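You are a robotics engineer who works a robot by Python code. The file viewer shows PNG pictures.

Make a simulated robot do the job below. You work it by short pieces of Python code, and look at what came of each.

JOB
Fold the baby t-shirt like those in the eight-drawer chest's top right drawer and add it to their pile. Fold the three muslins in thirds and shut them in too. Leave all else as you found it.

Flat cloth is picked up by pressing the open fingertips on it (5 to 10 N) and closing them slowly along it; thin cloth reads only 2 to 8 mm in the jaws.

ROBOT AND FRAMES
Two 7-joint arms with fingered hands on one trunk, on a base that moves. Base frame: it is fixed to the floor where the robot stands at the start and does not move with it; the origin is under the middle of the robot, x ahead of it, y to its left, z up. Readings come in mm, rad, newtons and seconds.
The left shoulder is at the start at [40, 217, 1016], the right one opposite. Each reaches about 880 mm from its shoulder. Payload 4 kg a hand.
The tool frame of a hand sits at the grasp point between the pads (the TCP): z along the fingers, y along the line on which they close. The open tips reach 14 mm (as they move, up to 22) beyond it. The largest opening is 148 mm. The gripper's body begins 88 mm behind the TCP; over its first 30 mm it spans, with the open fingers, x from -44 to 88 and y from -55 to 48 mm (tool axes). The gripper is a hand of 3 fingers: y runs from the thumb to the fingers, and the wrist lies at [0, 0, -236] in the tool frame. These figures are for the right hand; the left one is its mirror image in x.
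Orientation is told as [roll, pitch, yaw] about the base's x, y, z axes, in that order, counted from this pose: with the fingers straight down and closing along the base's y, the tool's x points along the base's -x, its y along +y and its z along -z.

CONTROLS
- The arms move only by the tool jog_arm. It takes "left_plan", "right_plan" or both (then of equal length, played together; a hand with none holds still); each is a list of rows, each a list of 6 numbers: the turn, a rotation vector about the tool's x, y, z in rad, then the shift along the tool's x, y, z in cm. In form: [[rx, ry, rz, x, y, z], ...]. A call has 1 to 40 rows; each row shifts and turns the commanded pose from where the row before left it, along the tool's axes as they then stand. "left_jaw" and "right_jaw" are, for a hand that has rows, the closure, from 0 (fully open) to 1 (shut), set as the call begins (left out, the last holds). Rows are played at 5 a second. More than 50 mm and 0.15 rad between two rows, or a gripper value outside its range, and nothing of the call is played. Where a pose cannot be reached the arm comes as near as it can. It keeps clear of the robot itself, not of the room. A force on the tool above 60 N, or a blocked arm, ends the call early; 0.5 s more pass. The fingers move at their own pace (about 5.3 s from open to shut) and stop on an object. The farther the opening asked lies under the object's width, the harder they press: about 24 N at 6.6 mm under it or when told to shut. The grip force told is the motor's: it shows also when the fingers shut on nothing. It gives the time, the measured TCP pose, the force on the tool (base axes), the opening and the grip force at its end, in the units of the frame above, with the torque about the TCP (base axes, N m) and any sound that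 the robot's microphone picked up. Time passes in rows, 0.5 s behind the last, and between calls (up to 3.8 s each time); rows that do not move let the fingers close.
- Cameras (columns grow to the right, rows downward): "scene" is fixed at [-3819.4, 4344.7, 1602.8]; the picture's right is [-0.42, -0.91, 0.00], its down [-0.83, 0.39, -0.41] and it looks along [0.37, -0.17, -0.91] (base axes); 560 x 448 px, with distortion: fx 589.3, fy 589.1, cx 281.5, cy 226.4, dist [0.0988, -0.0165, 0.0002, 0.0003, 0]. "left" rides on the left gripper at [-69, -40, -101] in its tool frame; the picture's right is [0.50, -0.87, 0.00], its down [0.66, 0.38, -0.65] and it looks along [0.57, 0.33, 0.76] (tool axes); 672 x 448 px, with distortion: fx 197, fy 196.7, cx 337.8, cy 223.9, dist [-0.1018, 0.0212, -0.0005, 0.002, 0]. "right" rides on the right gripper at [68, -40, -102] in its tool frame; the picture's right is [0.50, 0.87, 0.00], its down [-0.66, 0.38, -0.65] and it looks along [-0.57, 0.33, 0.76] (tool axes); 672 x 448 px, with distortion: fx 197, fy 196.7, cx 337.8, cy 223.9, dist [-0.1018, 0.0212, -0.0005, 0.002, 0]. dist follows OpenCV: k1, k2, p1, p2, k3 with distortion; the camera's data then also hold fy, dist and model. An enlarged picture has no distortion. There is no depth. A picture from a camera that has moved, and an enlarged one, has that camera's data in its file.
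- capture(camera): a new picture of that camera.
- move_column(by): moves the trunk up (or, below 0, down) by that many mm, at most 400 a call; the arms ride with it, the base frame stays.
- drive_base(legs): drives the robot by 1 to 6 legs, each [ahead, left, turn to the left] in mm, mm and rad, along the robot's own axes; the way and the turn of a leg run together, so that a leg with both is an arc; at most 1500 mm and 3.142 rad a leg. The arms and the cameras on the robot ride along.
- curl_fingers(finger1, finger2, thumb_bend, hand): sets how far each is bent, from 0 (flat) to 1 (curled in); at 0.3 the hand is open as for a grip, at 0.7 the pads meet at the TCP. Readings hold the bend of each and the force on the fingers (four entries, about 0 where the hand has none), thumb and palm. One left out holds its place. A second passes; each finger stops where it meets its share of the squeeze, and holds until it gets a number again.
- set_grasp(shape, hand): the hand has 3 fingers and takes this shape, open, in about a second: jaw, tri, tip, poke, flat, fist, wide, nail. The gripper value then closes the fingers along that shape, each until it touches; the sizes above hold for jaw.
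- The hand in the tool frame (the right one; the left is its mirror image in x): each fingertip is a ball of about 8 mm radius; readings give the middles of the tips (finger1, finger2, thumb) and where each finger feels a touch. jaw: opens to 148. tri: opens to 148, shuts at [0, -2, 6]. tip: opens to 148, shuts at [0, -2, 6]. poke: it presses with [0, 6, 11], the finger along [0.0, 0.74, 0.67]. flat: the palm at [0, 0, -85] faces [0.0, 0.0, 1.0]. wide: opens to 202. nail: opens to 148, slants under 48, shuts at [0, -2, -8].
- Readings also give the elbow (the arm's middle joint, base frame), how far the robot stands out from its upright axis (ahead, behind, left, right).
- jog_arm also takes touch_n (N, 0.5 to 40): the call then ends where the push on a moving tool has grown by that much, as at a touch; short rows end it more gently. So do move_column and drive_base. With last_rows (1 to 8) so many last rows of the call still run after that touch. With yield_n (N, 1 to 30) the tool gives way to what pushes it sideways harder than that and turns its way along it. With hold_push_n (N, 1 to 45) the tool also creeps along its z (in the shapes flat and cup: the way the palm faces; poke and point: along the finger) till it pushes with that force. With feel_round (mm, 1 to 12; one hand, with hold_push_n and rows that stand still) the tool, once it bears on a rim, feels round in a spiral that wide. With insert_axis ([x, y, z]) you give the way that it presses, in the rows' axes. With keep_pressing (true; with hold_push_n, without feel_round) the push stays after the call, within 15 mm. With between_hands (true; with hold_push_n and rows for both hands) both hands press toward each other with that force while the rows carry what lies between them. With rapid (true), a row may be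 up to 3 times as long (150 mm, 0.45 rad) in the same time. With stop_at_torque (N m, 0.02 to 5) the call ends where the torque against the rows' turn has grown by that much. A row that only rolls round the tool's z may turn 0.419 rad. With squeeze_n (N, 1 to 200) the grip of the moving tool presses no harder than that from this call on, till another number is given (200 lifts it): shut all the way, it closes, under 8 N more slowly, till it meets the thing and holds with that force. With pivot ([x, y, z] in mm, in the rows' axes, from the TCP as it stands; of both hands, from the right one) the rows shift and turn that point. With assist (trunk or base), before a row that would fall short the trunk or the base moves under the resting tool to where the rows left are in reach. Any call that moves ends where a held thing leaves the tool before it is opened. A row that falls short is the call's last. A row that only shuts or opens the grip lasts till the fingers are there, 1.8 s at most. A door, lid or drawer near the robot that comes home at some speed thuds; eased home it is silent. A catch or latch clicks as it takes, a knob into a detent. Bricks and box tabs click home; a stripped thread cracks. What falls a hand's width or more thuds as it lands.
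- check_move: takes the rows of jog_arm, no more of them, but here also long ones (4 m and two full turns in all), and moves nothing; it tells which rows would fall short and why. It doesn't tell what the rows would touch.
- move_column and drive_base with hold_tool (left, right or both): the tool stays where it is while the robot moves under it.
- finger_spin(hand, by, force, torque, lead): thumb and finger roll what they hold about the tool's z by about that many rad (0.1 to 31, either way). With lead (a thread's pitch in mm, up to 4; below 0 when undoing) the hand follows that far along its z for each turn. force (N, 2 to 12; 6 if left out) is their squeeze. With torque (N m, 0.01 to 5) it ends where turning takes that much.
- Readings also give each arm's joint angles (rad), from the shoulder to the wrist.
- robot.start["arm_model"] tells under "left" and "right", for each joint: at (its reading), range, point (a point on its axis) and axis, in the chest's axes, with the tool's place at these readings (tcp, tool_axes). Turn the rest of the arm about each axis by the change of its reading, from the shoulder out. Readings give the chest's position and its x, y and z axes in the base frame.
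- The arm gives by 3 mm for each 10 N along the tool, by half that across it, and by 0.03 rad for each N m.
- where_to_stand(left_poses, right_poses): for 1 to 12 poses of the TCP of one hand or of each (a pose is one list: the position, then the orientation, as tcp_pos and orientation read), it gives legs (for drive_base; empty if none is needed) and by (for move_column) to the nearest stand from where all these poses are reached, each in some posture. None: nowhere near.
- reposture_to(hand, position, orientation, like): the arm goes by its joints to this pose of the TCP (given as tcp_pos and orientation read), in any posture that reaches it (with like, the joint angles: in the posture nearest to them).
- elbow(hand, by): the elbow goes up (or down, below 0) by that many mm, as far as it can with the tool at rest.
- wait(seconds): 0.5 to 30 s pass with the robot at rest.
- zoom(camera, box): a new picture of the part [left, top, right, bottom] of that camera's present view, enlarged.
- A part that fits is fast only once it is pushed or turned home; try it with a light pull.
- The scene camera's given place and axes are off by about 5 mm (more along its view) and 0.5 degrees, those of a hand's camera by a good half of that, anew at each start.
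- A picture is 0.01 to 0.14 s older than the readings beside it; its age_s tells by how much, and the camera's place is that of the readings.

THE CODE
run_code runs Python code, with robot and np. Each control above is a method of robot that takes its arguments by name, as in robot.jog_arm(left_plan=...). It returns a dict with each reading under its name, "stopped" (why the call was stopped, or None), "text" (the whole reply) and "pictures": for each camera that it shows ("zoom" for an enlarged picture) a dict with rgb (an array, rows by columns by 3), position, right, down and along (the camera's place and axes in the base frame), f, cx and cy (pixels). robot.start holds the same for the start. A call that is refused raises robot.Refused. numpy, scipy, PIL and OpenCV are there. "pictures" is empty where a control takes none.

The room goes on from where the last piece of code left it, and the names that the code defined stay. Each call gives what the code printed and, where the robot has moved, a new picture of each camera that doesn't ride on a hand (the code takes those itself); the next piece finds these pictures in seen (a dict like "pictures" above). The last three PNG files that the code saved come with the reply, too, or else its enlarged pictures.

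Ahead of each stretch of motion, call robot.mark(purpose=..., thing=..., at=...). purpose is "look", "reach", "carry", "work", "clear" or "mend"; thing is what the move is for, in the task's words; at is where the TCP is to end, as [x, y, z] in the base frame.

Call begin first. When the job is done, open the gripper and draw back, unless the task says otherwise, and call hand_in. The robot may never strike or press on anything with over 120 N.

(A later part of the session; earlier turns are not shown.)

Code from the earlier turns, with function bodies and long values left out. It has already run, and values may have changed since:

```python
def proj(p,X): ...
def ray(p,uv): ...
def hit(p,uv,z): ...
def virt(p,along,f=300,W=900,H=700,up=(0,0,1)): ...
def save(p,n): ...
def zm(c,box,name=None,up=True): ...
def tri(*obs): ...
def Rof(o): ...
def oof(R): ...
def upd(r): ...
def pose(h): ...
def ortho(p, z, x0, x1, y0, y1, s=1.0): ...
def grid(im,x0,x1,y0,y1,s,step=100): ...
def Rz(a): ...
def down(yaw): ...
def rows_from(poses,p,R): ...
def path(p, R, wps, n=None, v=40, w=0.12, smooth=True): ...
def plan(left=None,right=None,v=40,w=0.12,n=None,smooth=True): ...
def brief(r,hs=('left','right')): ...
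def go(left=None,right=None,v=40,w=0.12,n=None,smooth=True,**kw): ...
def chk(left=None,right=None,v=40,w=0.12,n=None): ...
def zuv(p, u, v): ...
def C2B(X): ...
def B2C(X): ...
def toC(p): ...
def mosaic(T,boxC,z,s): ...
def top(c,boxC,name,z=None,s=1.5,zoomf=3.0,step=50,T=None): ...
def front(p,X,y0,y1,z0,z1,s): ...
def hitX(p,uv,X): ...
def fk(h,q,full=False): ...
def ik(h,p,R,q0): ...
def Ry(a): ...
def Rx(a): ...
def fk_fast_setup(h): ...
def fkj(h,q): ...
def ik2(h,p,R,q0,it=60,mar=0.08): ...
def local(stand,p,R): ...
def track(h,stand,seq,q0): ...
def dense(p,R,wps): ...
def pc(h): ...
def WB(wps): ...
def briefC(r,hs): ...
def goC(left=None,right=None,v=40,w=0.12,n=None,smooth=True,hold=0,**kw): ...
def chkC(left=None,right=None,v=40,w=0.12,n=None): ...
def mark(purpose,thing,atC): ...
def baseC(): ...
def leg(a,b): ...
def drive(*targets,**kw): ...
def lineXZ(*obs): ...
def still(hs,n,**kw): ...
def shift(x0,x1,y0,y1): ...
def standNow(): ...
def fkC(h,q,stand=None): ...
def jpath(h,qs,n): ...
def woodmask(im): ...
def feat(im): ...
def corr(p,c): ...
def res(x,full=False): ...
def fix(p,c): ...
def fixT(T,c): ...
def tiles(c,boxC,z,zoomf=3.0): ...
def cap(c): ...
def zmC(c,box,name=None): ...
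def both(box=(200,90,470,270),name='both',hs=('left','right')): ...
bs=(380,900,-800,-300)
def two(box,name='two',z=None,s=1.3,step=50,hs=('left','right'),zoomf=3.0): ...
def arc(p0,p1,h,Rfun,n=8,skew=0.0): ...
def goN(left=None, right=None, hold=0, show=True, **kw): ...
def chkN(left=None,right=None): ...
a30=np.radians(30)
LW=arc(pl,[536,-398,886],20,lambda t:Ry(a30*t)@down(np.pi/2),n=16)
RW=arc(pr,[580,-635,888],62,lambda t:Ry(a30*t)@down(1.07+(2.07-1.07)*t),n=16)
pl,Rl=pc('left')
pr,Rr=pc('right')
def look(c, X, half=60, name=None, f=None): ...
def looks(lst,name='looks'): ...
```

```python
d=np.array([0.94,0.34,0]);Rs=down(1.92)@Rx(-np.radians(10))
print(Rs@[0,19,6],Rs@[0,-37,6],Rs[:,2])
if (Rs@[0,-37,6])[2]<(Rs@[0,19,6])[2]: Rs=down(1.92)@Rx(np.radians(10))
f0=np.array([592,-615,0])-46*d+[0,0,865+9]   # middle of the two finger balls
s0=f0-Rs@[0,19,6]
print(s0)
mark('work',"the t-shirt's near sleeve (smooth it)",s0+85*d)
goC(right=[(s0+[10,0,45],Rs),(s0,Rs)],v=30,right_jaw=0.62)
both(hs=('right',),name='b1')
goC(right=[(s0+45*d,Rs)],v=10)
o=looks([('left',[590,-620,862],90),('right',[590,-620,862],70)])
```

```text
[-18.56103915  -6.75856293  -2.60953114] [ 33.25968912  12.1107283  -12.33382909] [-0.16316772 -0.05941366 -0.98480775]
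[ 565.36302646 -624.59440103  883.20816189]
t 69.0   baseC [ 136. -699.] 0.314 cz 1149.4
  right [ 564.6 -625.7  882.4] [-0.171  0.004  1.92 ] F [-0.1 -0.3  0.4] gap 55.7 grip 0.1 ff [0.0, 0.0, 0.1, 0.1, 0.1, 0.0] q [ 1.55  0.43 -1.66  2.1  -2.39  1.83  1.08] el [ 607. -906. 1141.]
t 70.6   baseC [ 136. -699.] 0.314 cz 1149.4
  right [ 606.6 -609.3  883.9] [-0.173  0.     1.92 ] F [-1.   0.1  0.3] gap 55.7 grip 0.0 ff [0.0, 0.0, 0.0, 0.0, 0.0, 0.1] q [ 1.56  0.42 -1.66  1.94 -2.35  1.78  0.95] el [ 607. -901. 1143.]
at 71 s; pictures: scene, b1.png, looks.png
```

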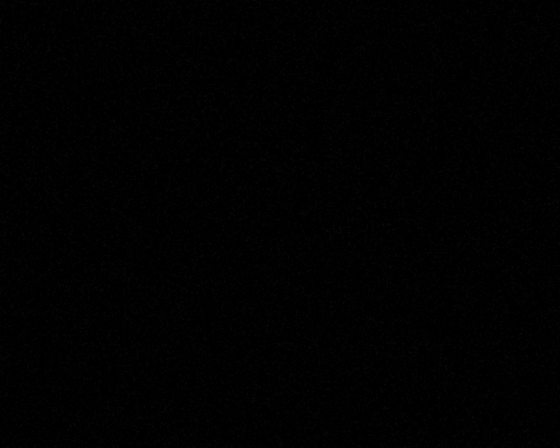

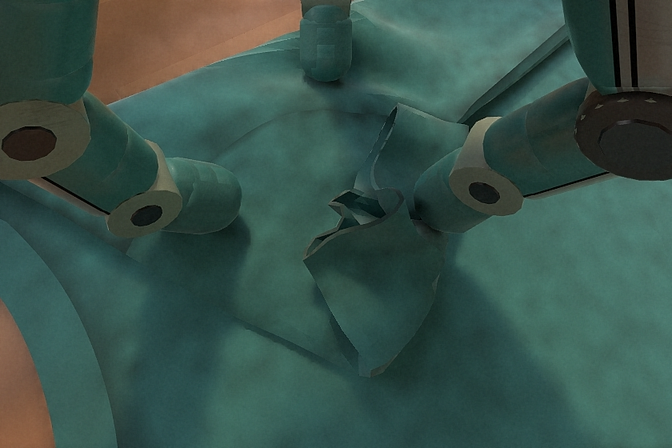

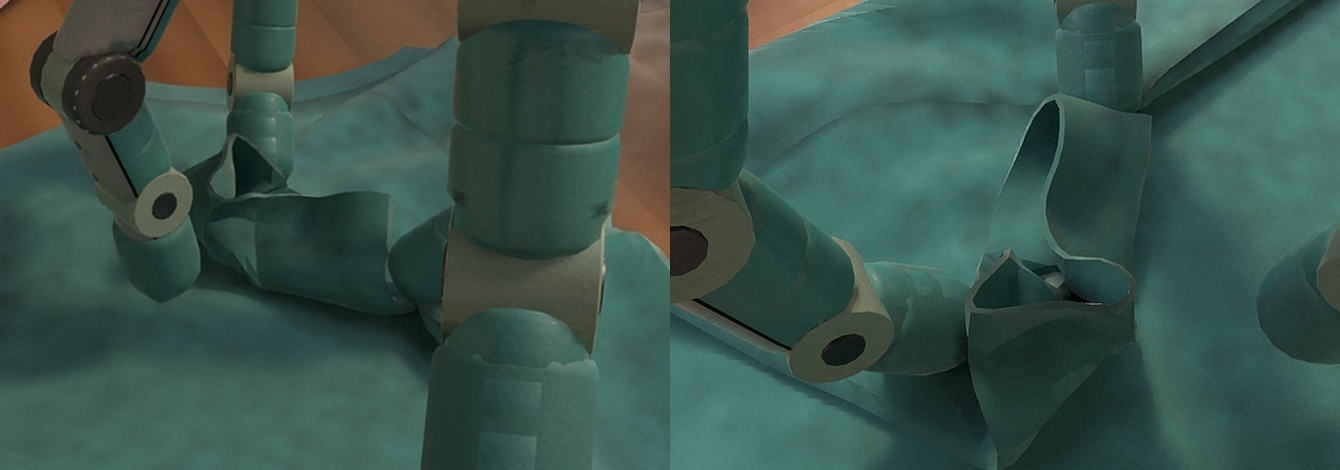

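```python
pr,Rr=pc('right')
goC(right=[(pr+[50,8,-1],Rr)],v=10)
mark('reach',"the t-shirt's far sleeve",[750,-630,878])
goC(right=[(pr+[65,8,30],Rr),([740,-640,960],down(2.03))],v=30,right_jaw=0.7)
TT=two(bs)
o=looks([('left',[590,-620,862],90),('right',[590,-620,862],80)])
```

```text
t 72.6   baseC [ 136. -699.] 0.314 cz 1149.4
  right [ 657.3 -601.4  882.7] [-0.175  0.     1.922] F [-0.5  0.1  0.3] gap 55.7 grip 0.1 ff [0.0, 0.0, 0.0, 0.0, 0.0, 0.0] q [ 1.56  0.4  -1.66  1.74 -2.3   1.72  0.8 ] el [ 607. -895. 1144.]
t 74.3   baseC [ 136. -699.] 0.314 cz 1149.4
  right [ 739.5 -639.9  961. ] [ 0.    -0.004  2.033] F [0.2 0.4 1.1] gap 44.5 grip 0.0 ff [0.0, 0.1, 0.0, 0.0, 0.1, 0.1] q [ 1.73  0.39 -1.7   1.28 -2.    1.87  0.14] el [ 603. -890. 1203.]
at 74 s; pictures: scene, two.png, looks.png
```

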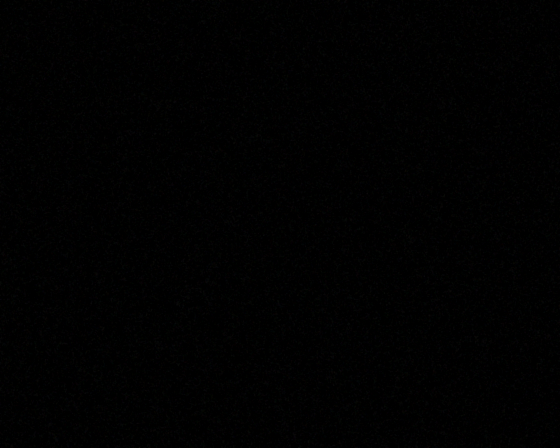

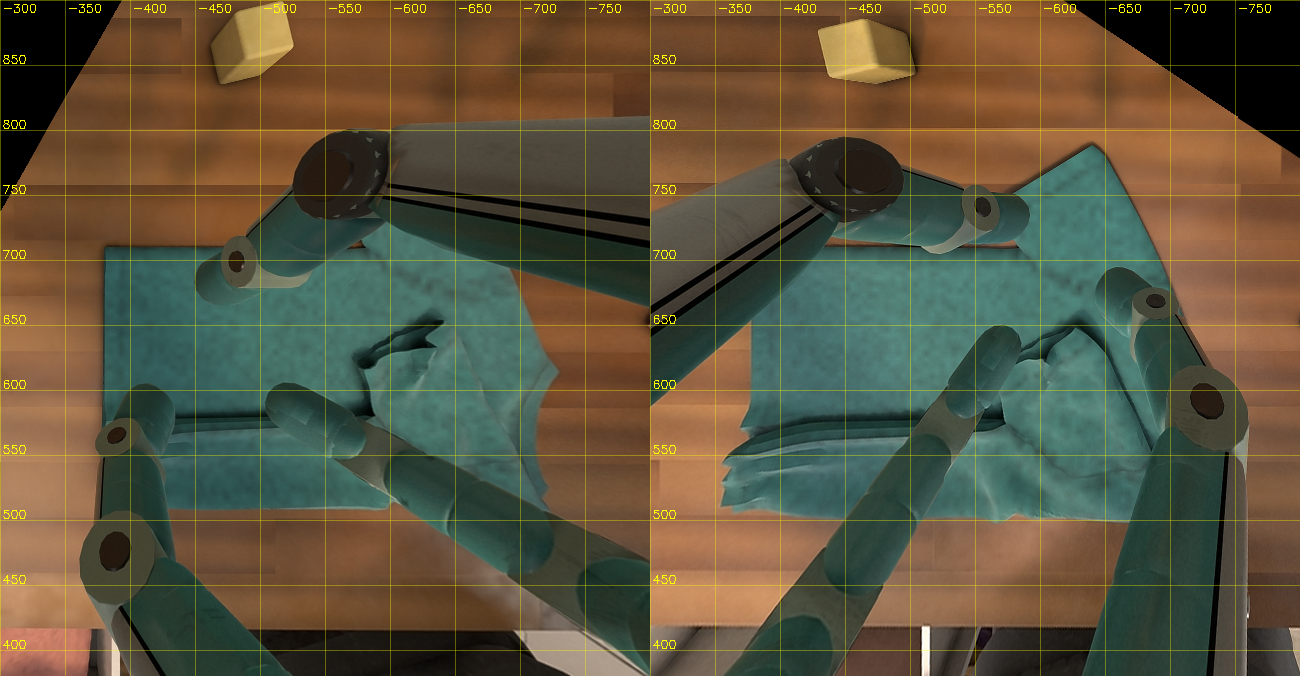

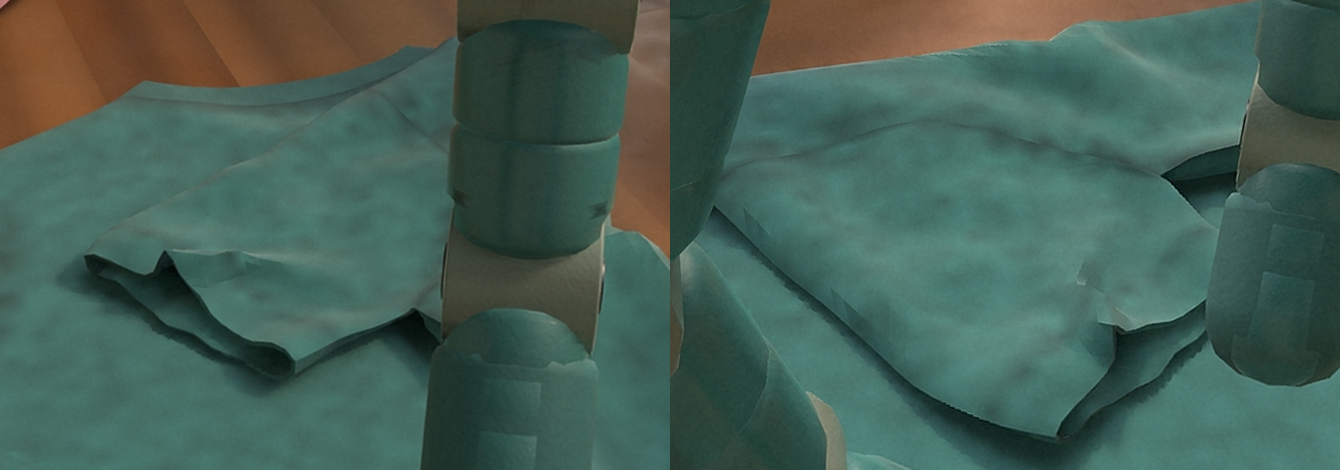

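```python
gl=np.array([691.5,-405,876]);gr=np.array([750.3,-628,877]);Rl=down(np.pi/2);Rr=down(2.08)
mark('reach',"the t-shirt's far hem corner and sleeve",gl-[0,0,6])
goC(left=[(gl+[0,0,25],Rl),(gl,Rl)],right=[(gr+[0,0,25],Rr),(gr,Rr)],v=35,left_jaw=0.74,right_jaw=0.72)
still(['left','right'],4,hold_push_n=7)
both(name='b1')
```

```text
t 75.8   baseC [ 136. -699.] 0.314 cz 1149.4
  left [ 691.9 -405.5  876.3] [-0.003 -0.002  1.569] F [0.6 0.3 0.4] gap 38.7 grip 0.1 ff [0.0, 0.0, 0.1, 0.0, 0.0, 0.0] q [ 1.71  0.23 -2.02  1.08 -1.69  1.51  0.02] el [ 432. -315. 1188.]
  right [ 751.  -628.   876.1] [-0.003  0.005  2.075] F [-0.7 -0.1  0.4] gap 40.3 grip 0.0 ff [0.1, 0.1, 0.0, 0.1, 0.0, 0.1] q [ 1.58  0.33 -1.72  1.18 -2.04  1.73  0.13] el [ 607. -869. 1151.]
t 77.0   baseC [ 136. -699.] 0.314 cz 1149.5
  left [ 691.8 -404.9  871.1] [-0.003 -0.002  1.571] F [-0.2  0.3  7.7] gap 39.4 grip 0.1 ff [0.1, 0.0, 0.0, 0.0, 0.1, 0.0] q [ 1.7   0.23 -2.02  1.07 -1.69  1.5   0.01] el [ 432. -316. 1184.]
  right [ 750.8 -628.4  871.3] [-0.003  0.005  2.075] F [0.1 0.3 4.8] gap 41.3 grip 0.0 ff [0.0, 0.0, 0.1, 0.0, 0.1, 0.1] q [ 1.57  0.33 -1.72  1.18 -2.04  1.72  0.13] el [ 606. -869. 1147.]
  >> left_mean force: [0.2, 0.41, 3.68]
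  >> right_mean force: [0.17, 0.42, 2.57]
at 77 s; pictures: scene, b1.png
```

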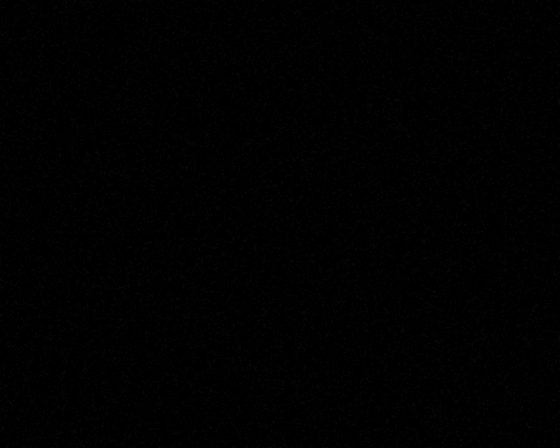

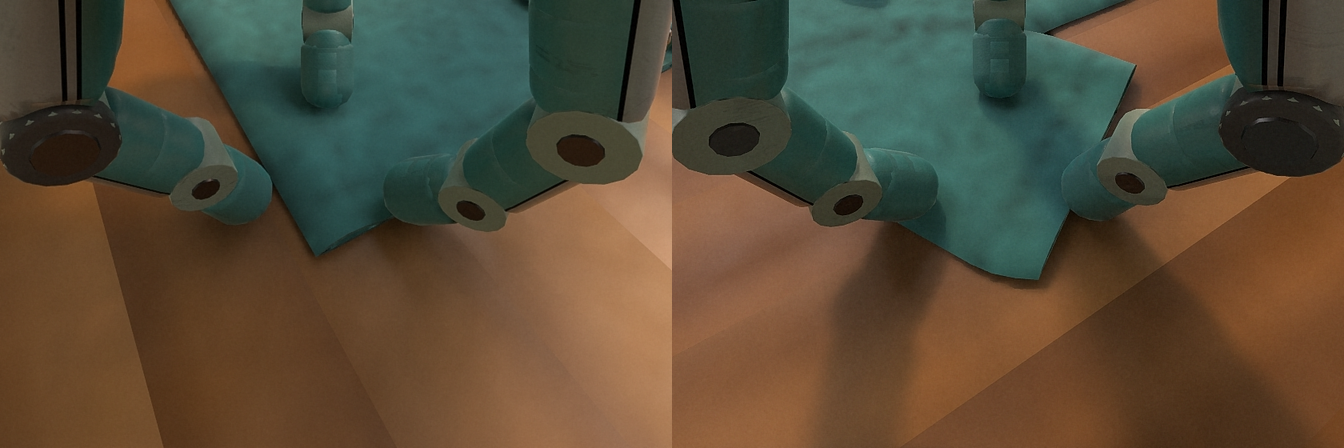

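```python
still(['left','right'],8,hold_push_n=7,left_jaw=1.0,right_jaw=1.0)
pl,Rl=pc('left');pr,Rr=pc('right')
LW=arc(pl,[636,-403,882],22,lambda t:down(np.pi/2)@Rx(np.radians(35)*t),n=16)
RW=arc(pr,[566,-635,890],48,lambda t:down(2.08+(1.07-2.08)*t)@Rx(np.radians(45)*t),n=16)
mark('work',"the t-shirt's far side",[566,-635,890])
if chkN(LW,RW): goN(LW[:4],RW[:4])
both()
```

```text
t 80.8   baseC [ 136. -699.] 0.314 cz 1149.4
  left [ 691.9 -406.1  871.1] [-0.007  0.002  1.569] F [ 1.3 -1.1  7. ] gap 0.0 grip 24.4 ff [0.0, 0.1, 0.0, 0.0, 0.0, 0.0] q [ 1.7   0.23 -2.02  1.07 -1.69  1.5   0.02] el [ 433. -315. 1183.]
  right [ 750.5 -627.2  871.8] [-0.003  0.004  2.075] F [-0.2  1.1  6.7] gap 0.0 grip 24.3 ff [0.0, 0.0, 0.0, 0.1, 0.0, 0.1] q [ 1.57  0.33 -1.72  1.17 -2.04  1.72  0.13] el [ 606. -868. 1147.]
  >> left_mean force: [1.16, -0.77, 6.52]
  >> right_mean force: [-0.35, 1.48, 6.43]
every row is in reach
t 82.2   baseC [ 136. -699.] 0.314 cz 1149.4
  left [ 684.  -404.2  884.9] [-0.152 -0.005  1.571] F [ 0.3 -0.1 -0.1] gap 0.0 grip 24.0 ff [0.0, 0.1, 0.1, 0.0, 0.0, 0.1] q [ 1.75  0.35 -2.    1.35 -1.8   1.34  0.27] el [ 408. -278. 1200.]
  right [ 723.7 -629.5  904.6] [-0.199 -0.003  1.833] F [0.3 0.6 0.1] gap 0.0 grip 23.7 ff [0.0, 0.1, 0.1, 0.0, 0.0, 0.0] q [ 1.61  0.46 -1.67  1.58 -2.24  1.69  0.69] el [ 606. -914. 1161.]
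at 83 s; pictures: scene, both.png
```

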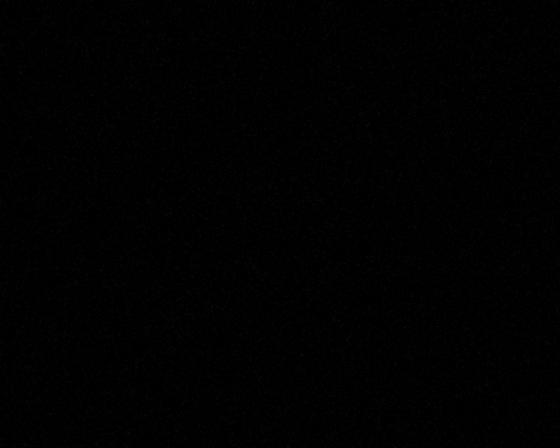

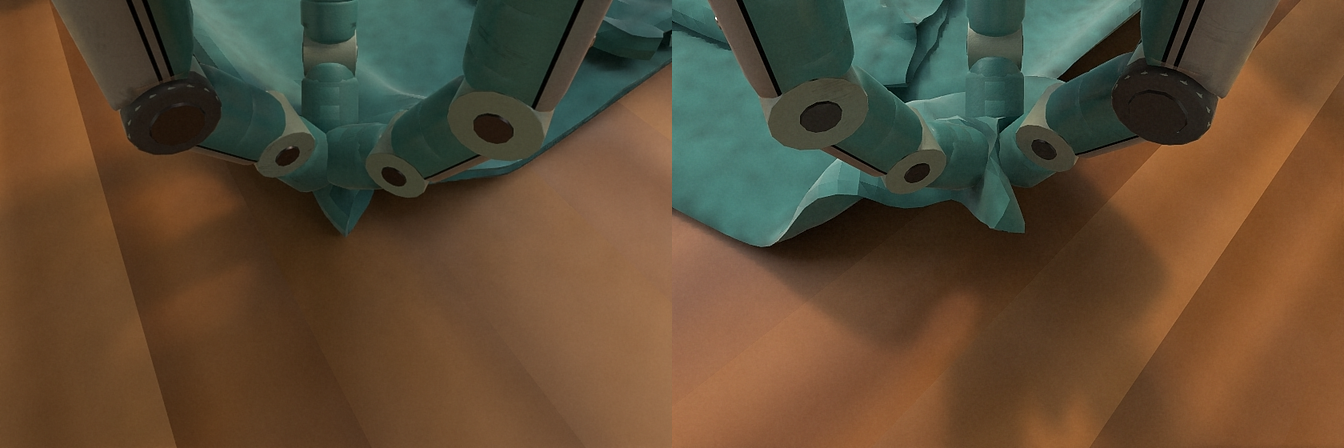

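```python
goN(LW[4:],RW[4:])
both()
TT=two((450,780,-780,-330),s=1.5)
```

```text
t 89.4   baseC [ 136. -699.] 0.314 cz 1148.3
  left [ 635.1 -402.9  881.9] [-0.606  0.007  1.567] F [-1.  -2.5  0.8] gap 0.0 grip 24.2 ff [0.0, 0.0, 0.0, 0.0, 0.0, 0.1] q [ 1.71  0.65 -2.    2.   -2.56  1.13  1.03] el [ 338. -197. 1179.]
  right [ 565.6 -634.3  890.3] [-0.784  0.009  1.066] F [-0.3  1.9  1.7] gap 0.0 grip 23.9 ff [0.1, 0.0, 0.0, 0.0, 0.0, 0.0] q [ 1.78 -0.06 -2.09  2.06 -2.59  2.21  2.14] el [ 567. -737. 1210.]
at 89 s; pictures: scene, both.png, two.png
```

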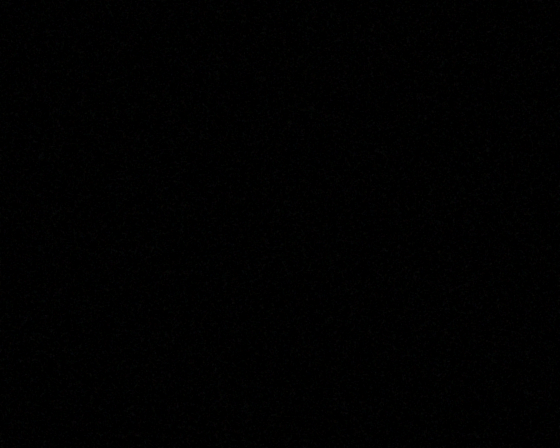

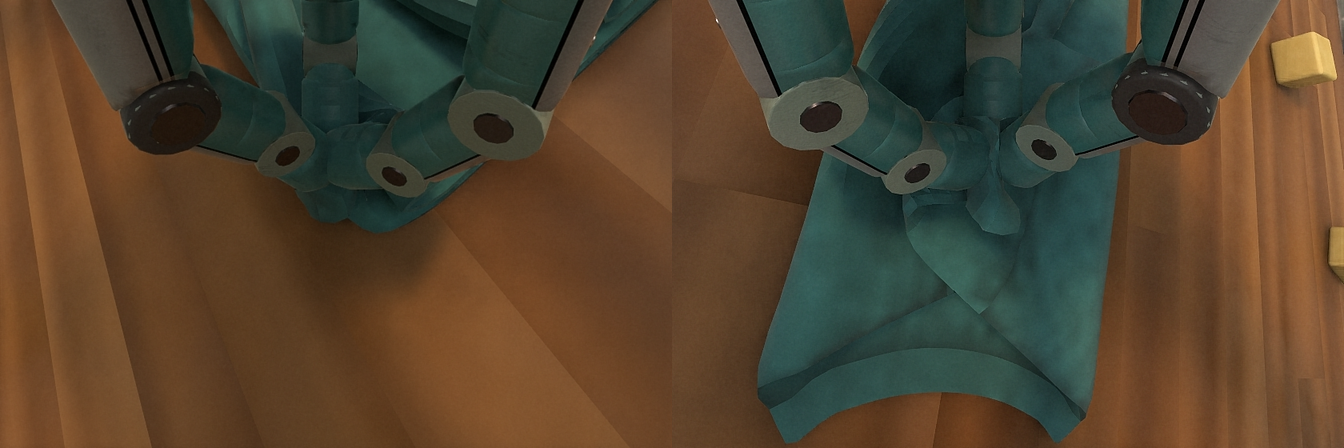

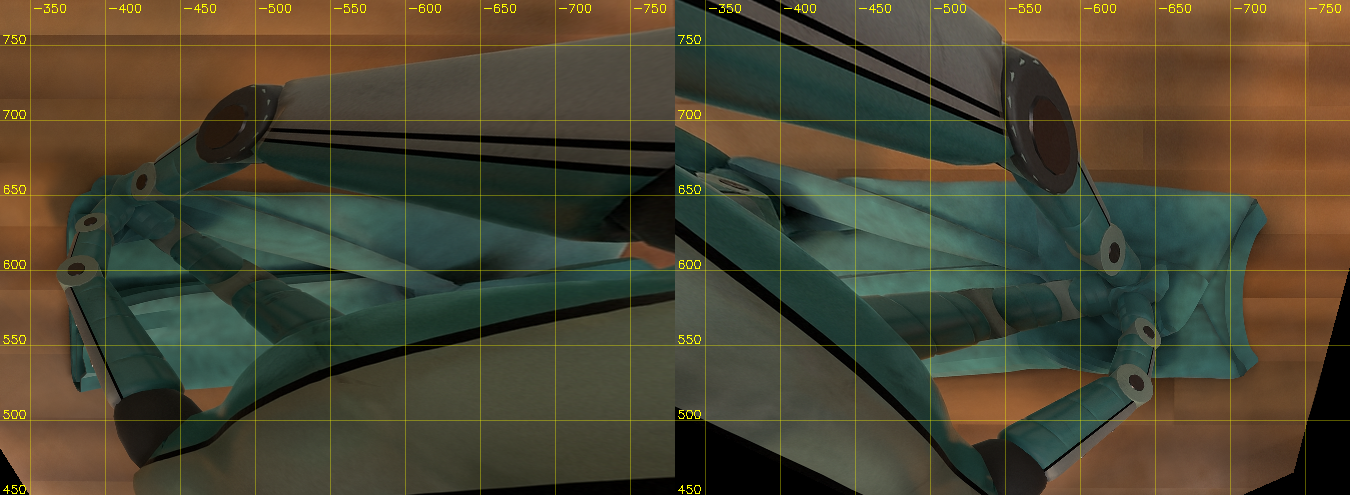

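```python
cl=cap('left');cr=cap('right');print(cl['position'],cr['position'])
save(np.concatenate([cl['rgb'][::-1,::-1],cr['rgb'][::-1,::-1]],1),'raw')
o=looks([('left',[560,-480,862],110),('right',[540,-560,862],90),('left',[620,-650,862],110),('right',[585,-700,862],90)])
```

```text
[ 611.34810135 -331.82767147  988.47711378] [ 495.16773108 -673.24265767  988.92148998]
at 89 s; pictures: raw.png, looks.png
```

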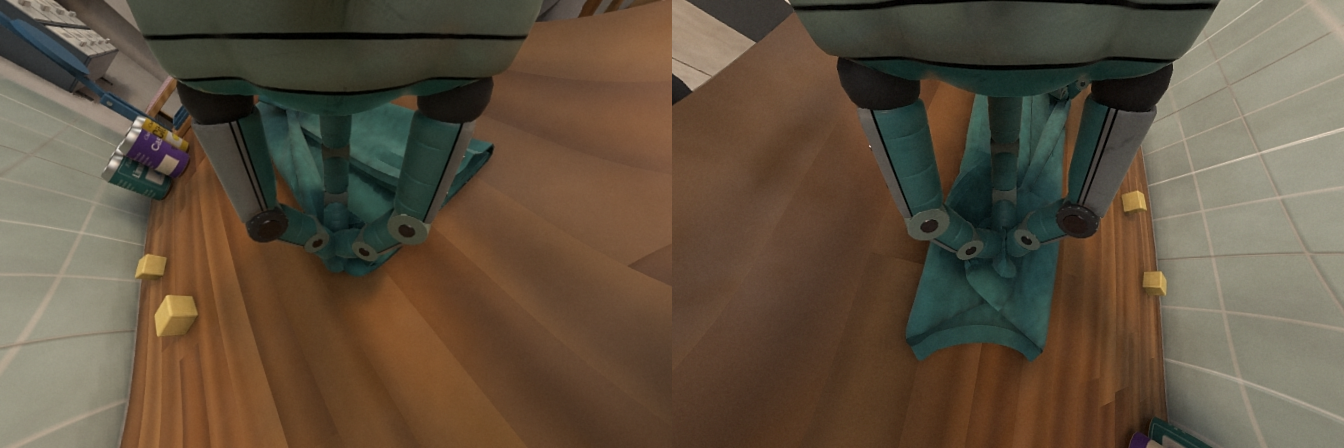

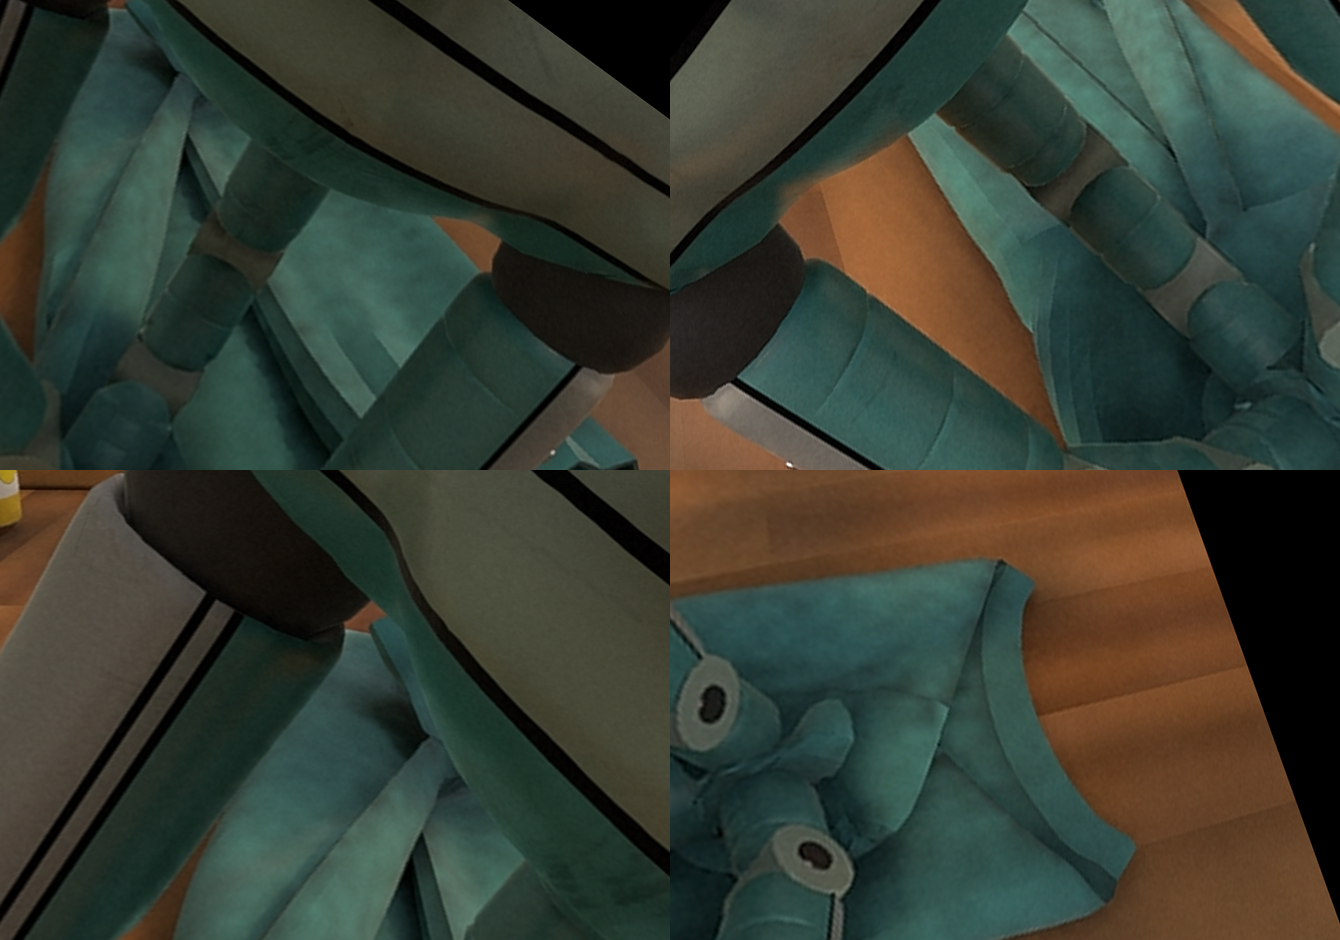

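```python
zz=zmC('right',[200,90,470,270]);p1,R1=pc('right')
def moved(p,p0,R0_,p1,R1):
    q=dict(p);Mx=R1@R0_.T;q['position']=p1+Mx@(p['position']-p0)
    for k in('right','down','along'): q[k]=Mx@p[k]
    return q
z4=moved(zz,p1,R1,np.array([723.7,-629.5,904.6]),Rof([-0.199,-0.003,1.833]))
print('near sleeve tip at row 4',hit(z4,zuv(zz,915-672,112),863),'far shoulder edge',hit(z4,zuv(zz,0,210),857),hit(z4,zuv(zz,95,246),860))
z0=moved(zz,p1,R1,np.array([750.8,-628.4,871.3]),Rof([-0.003,0.005,2.075]))
print('before closing: sleeve corner',hit(z0,zuv(zz,1038-672,279),857),hit(z0,zuv(zz,1136-672,65),857))
for nm,uv,z in[('near tip',(792,443),857),('near fold corner',(758,402),862),('far tip',(1062,443),857),('far fold corner',(1086,418),862),('crossing',(945,295),866),('pleat',(982,313),875)]:
    print(nm,hit(zz,zuv(zz,uv[0]-672,uv[1]),z))
```

```text
near sleeve tip at row 4 [ 682.61708081 -626.01598132  863.        ] far shoulder edge [ 662.3228365  -708.59204307  857.        ] [ 693.0809129  -692.81212112  860.        ]
before closing: sleeve corner [ 787.48301174 -639.47168534  857.        ] [ 741.33907284 -564.00322649  857.        ]
near tip [ 541.00595916 -718.8407147   857.        ]
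near fold corner [ 528.99920897 -708.38531979  862.        ]
far tip [ 636.72614658 -725.02442737  857.        ]
far fold corner [ 642.77492699 -716.13312837  862.        ]
crossing [ 571.96889701 -680.5953245   866.        ]
pleat [ 579.84075639 -683.66852288  875.        ]
at 89 s; pictures: 345_zoom.png
```

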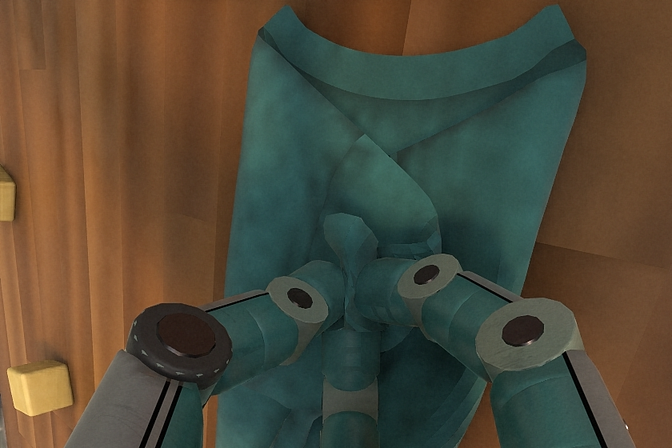

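```python
pl,Rl=pc('left');pr,Rr=pc('right')
mark('mend',"the t-shirt's far side (open it again)",[725,-627,895])
LW=arc(pl,[684,-406,881],13,lambda t:down(np.pi/2)@Rx(np.radians(35)*(1-t)),n=14)
RW=arc(pr,[728,-627,892],38,lambda t:down(1.07+(1.9-1.07)*t)@Rx(np.radians(45)*(1-t)),n=14)
RW=[(p+[0,5*np.sin(np.pi*min(1,(i+1)/14)),0],R) for i,(p,R) in enumerate(RW)]
if chkN(LW,RW): goN(LW,RW)
both()
TT=two((450,780,-780,-330),s=1.5,z=862)
```

```text
every row is in reach
t 92.8   baseC [ 136. -699.] 0.314 cz 1149.0
  left [ 684.5 -406.7  880.8] [ 0.    -0.005  1.574] F [ 0.9 -0.1  0. ] gap 0.0 grip 24.1 ff [0.0, 0.1, 0.1, 0.0, 0.0, 0.1] q [ 1.74  0.24 -2.04  1.13 -1.67  1.5   0.05] el [ 428. -311. 1196.]
  right [ 728.  -627.   892.1] [-0.002 -0.005  1.901] F [-0.6  0.9  0.4] gap 0.0 grip 23.6 ff [0.1, 0.1, 0.0, 0.0, 0.1, 0.0] q [ 1.7   0.35 -1.86  1.31 -1.88  1.61  0.43] el [ 605. -878. 1185.]
at 96 s; pictures: scene, both.png, two.png
```

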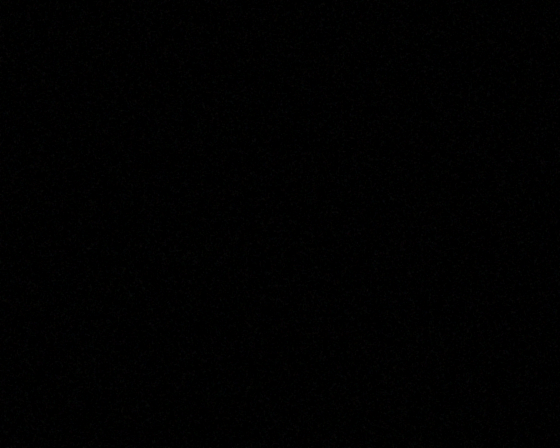

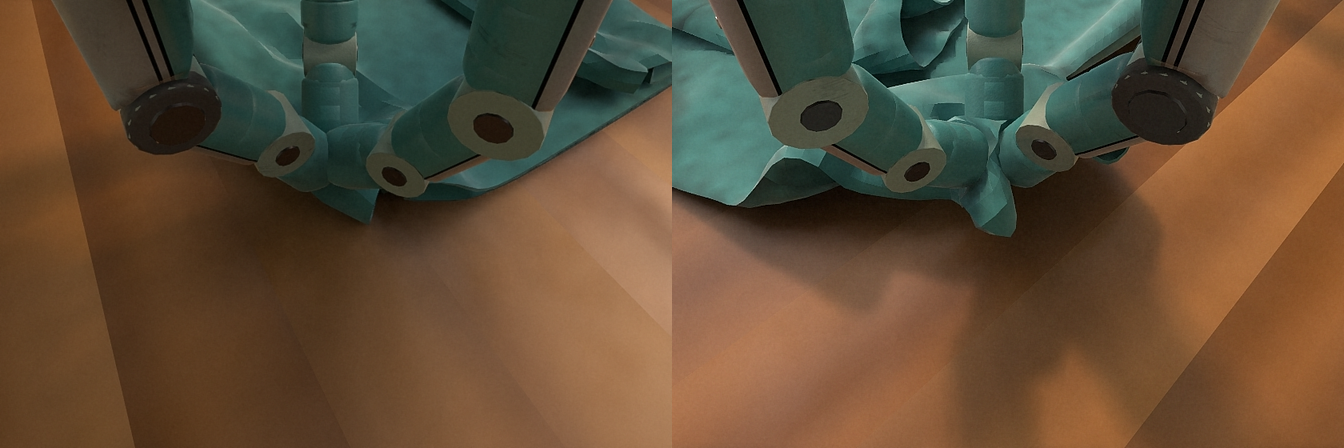

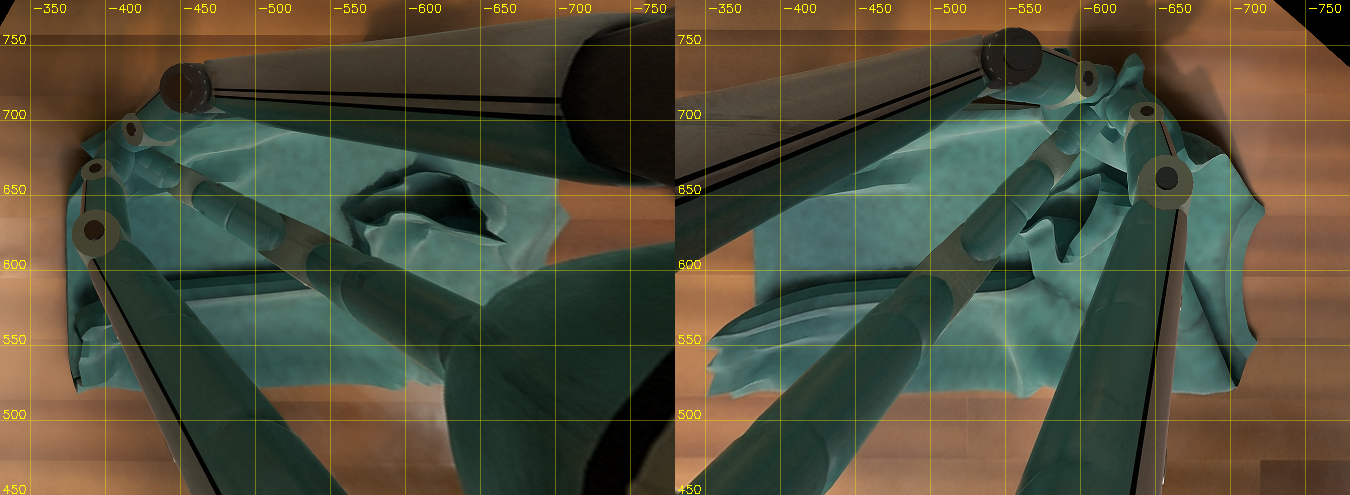

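```python
cl=cap('left');cr=cap('right');print(cl['position'],cr['position'])
o=looks([('left',[630,-615,868],80),('right',[630,-600,868],70),('left',[560,-420,862],80),('right',[590,-700,862],90)])
```

```text
[ 725.51777459 -336.07394815  983.46120957] [ 787.95842333 -680.20926215  992.00856677]
at 101 s; pictures: looks.png
```

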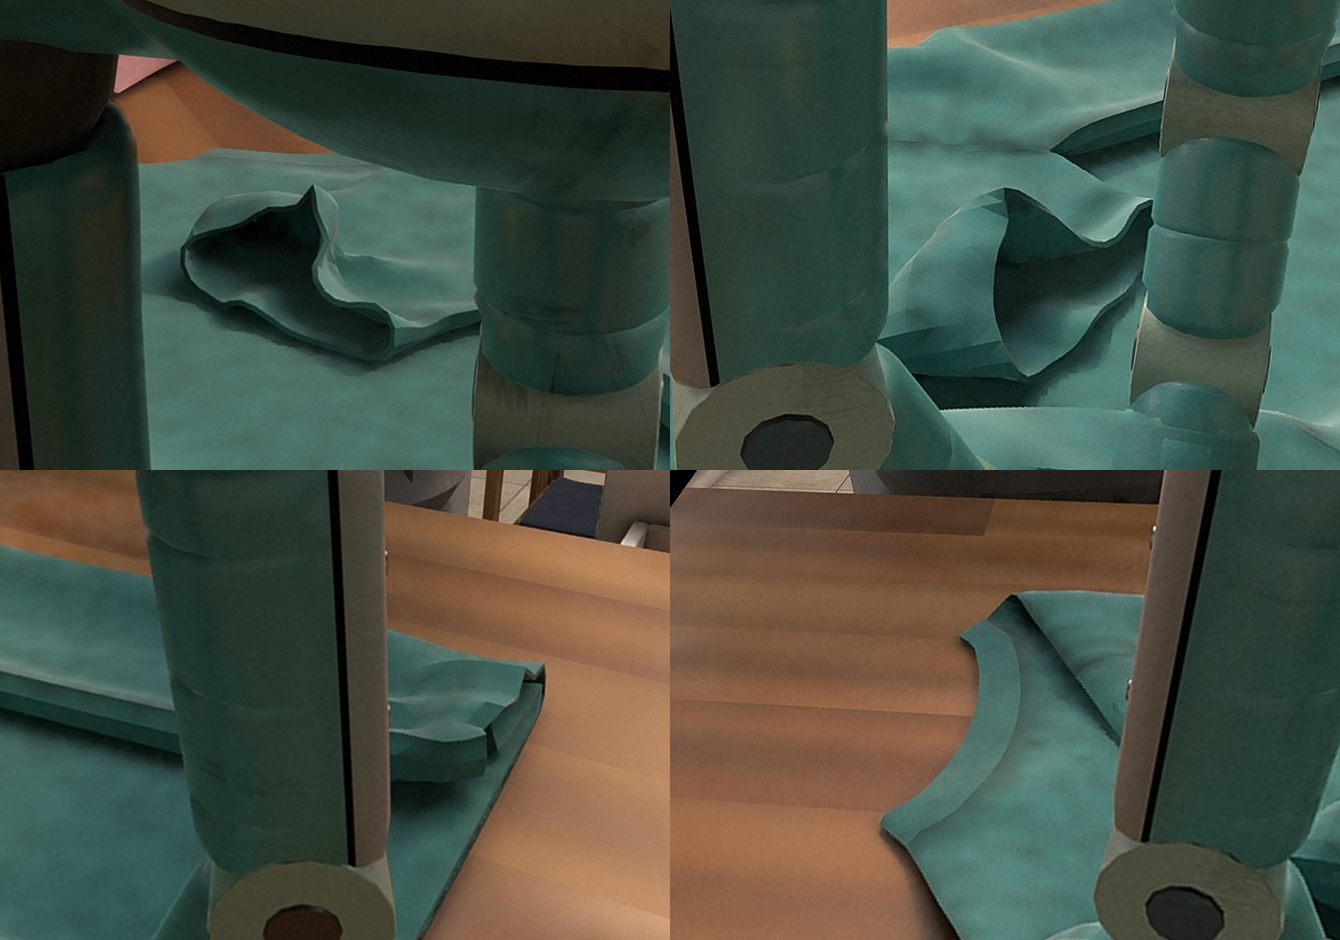

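```python
pl,Rl=pc('left');pr,Rr=pc('right')
mark('work',"the t-shirt's far side",[608,-629,887])
LW=arc(pl,[644,-405,880],10,lambda t:down(np.pi/2)@Rx(np.radians(20)*t),n=13)
RW=arc(pr,[608,-629,887],28,lambda t:down(1.9+(1.2-1.9)*t)@Rx(np.radians(15)*t),n=13)
if chkN(LW,RW): goN(LW,RW)
both()
TT=two((450,780,-780,-330),s=1.5,z=863)
print(TT['left'][0]['position'],TT['right'][0]['position'])
```

```text
every row is in reach
t 105.2   baseC [ 136. -699.] 0.314 cz 1147.9
  left [ 644.2 -404.1  880.6] [-0.349  0.     1.574] F [ 0.3 -0.7  0.8] gap 0.0 grip 24.1 ff [0.1, 0.0, 0.1, 0.0, 0.0, 0.0] q [ 1.79  0.52 -2.05  1.76 -2.07  1.14  0.71] el [ 368. -230. 1208.]
  right [ 609.5 -629.4  887.4] [-0.262  0.003  1.199] F [-0.5  0.6  1. ] gap 0.0 grip 23.5 ff [0.0, 0.1, 0.0, 0.1, 0.0, 0.0] q [ 1.72  0.34 -1.86  1.94 -2.28  1.78  1.75] el [ 604. -873. 1191.]
[ 647.9329862  -333.69532909  990.25599675] [ 595.71966555 -697.84708093  993.79272039]
at 106 s; pictures: scene, both.png, two.png
```

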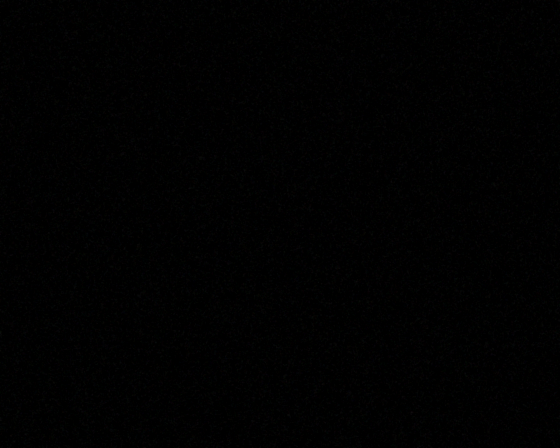

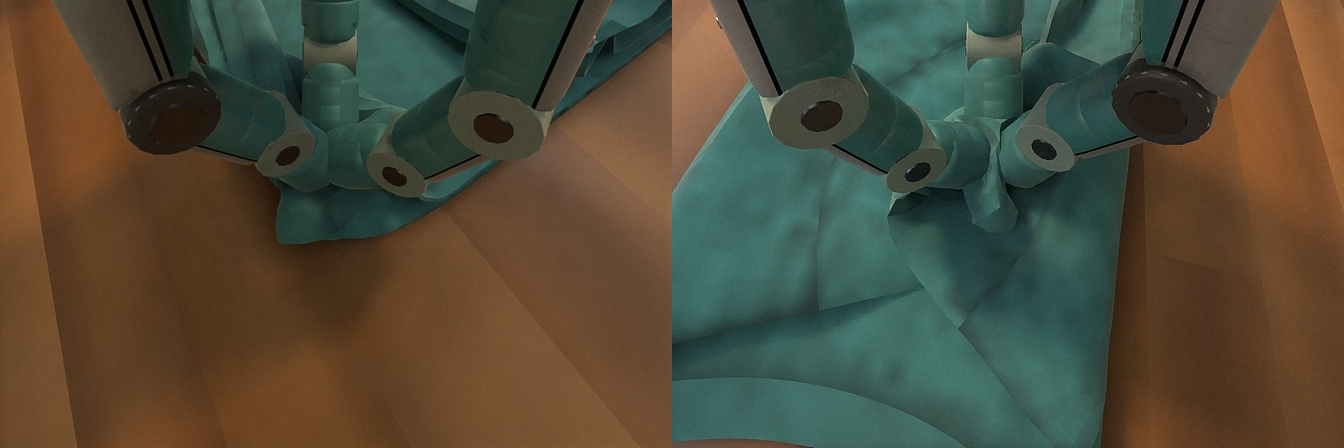

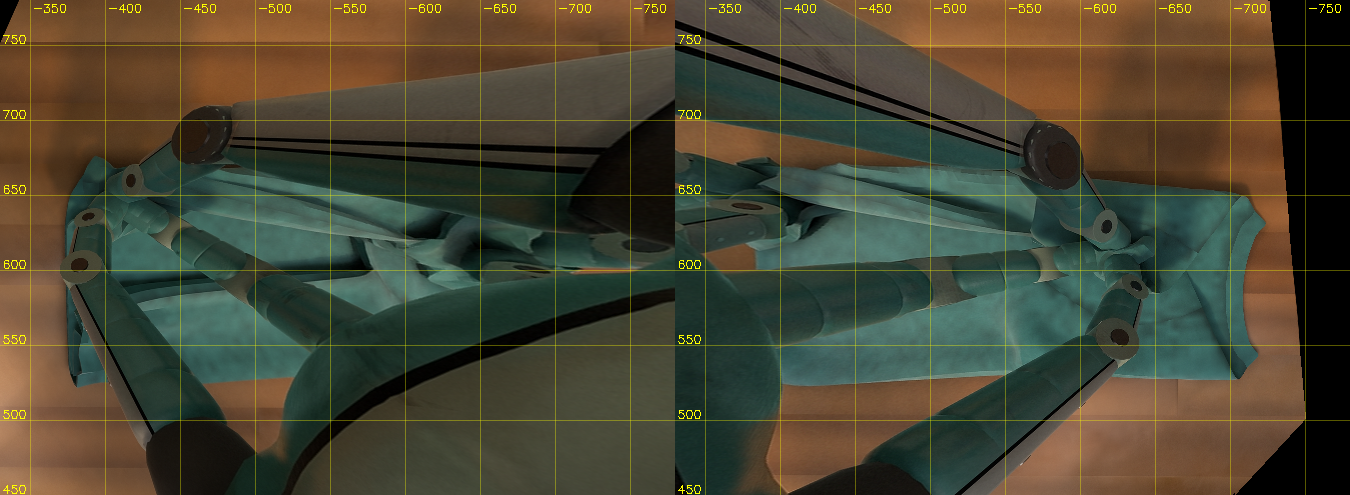

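```python
pl,Rl=pc('left');pr,Rr=pc('right')
def thumb_at(P_,R,y): return np.array(P_,float)-R@[0,y,6]
tl=pl+Rl@[0,-8,6];tr=pr+Rr@[0,-8,6];print(tl,tr)
Rl2=down(np.pi/2)@Rx(np.radians(-6));Rr2=down(1.25)@Rx(np.radians(-6))
mark('work',"the t-shirt's far side (smooth it)",[500,-600,890])
# the thumbs stay put while the fingers open away from them
goC(left=[(thumb_at([tl[0]+2,tl[1]+4,876],Rl2,-33),Rl2)],right=[(thumb_at([tr[0],tr[1]-3,881],Rr2,-41),Rr2)],n=9,smooth=False,left_jaw=0.65,right_jaw=0.55)
both(name='b1')
pl,Rl=pc('left');pr,Rr=pc('right')
goC(left=[(pl+[-22,3,-2],Rl)],right=[(pr+[-38,8,-2],Rr)],v=8)
both()
```

```text
[ 653.77302763 -404.06694711  877.69737526] [ 618.10388085 -632.78168039  883.67687598]
t 108.1   baseC [ 136. -699.] 0.314 cz 1147.9
  left [ 623.  -400.1  885. ] [0.103 0.    1.567] F [ 0.8  0.3 -0.3] gap 51.2 grip 0.1 ff [0.0, 0.0, 0.0, 0.0, 0.0, 0.0] q [ 1.8   0.34 -2.09  1.36 -1.64  1.52  0.12] el [ 407. -281. 1215.]
  right [ 580.5 -623.5  890.9] [ 0.099 -0.002  1.255] F [0.1 0.6 0.5] gap 67.8 grip 0.0 ff [0.0, 0.0, 0.0, 0.0, 0.1, 0.0] q [ 1.62  0.44 -1.7   1.85 -1.99  1.69  1.5 ] el [ 606. -911. 1160.]
t 109.8   baseC [ 136. -699.] 0.314 cz 1149.4
  left [ 601.7 -396.6  883.2] [ 0.103 -0.002  1.567] F [ 0.9  0.5 -0.3] gap 51.2 grip 0.0 ff [0.0, 0.0, 0.0, 0.2, 0.0, 0.0] q [ 1.82  0.39 -2.11  1.47 -1.65  1.49  0.19] el [ 395. -267. 1221.]
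  right [ 542.4 -615.2  888.3] [ 0.098 -0.002  1.253] F [0.1 0.7 0.1] gap 67.8 grip 0.1 ff [0.0, 0.1, 0.1, 0.0, 0.0, 0.0] q [ 1.61  0.41 -1.7   1.95 -2.01  1.67  1.65] el [ 607. -898. 1159.]
at 110 s; pictures: scene, b1.png, both.png
```

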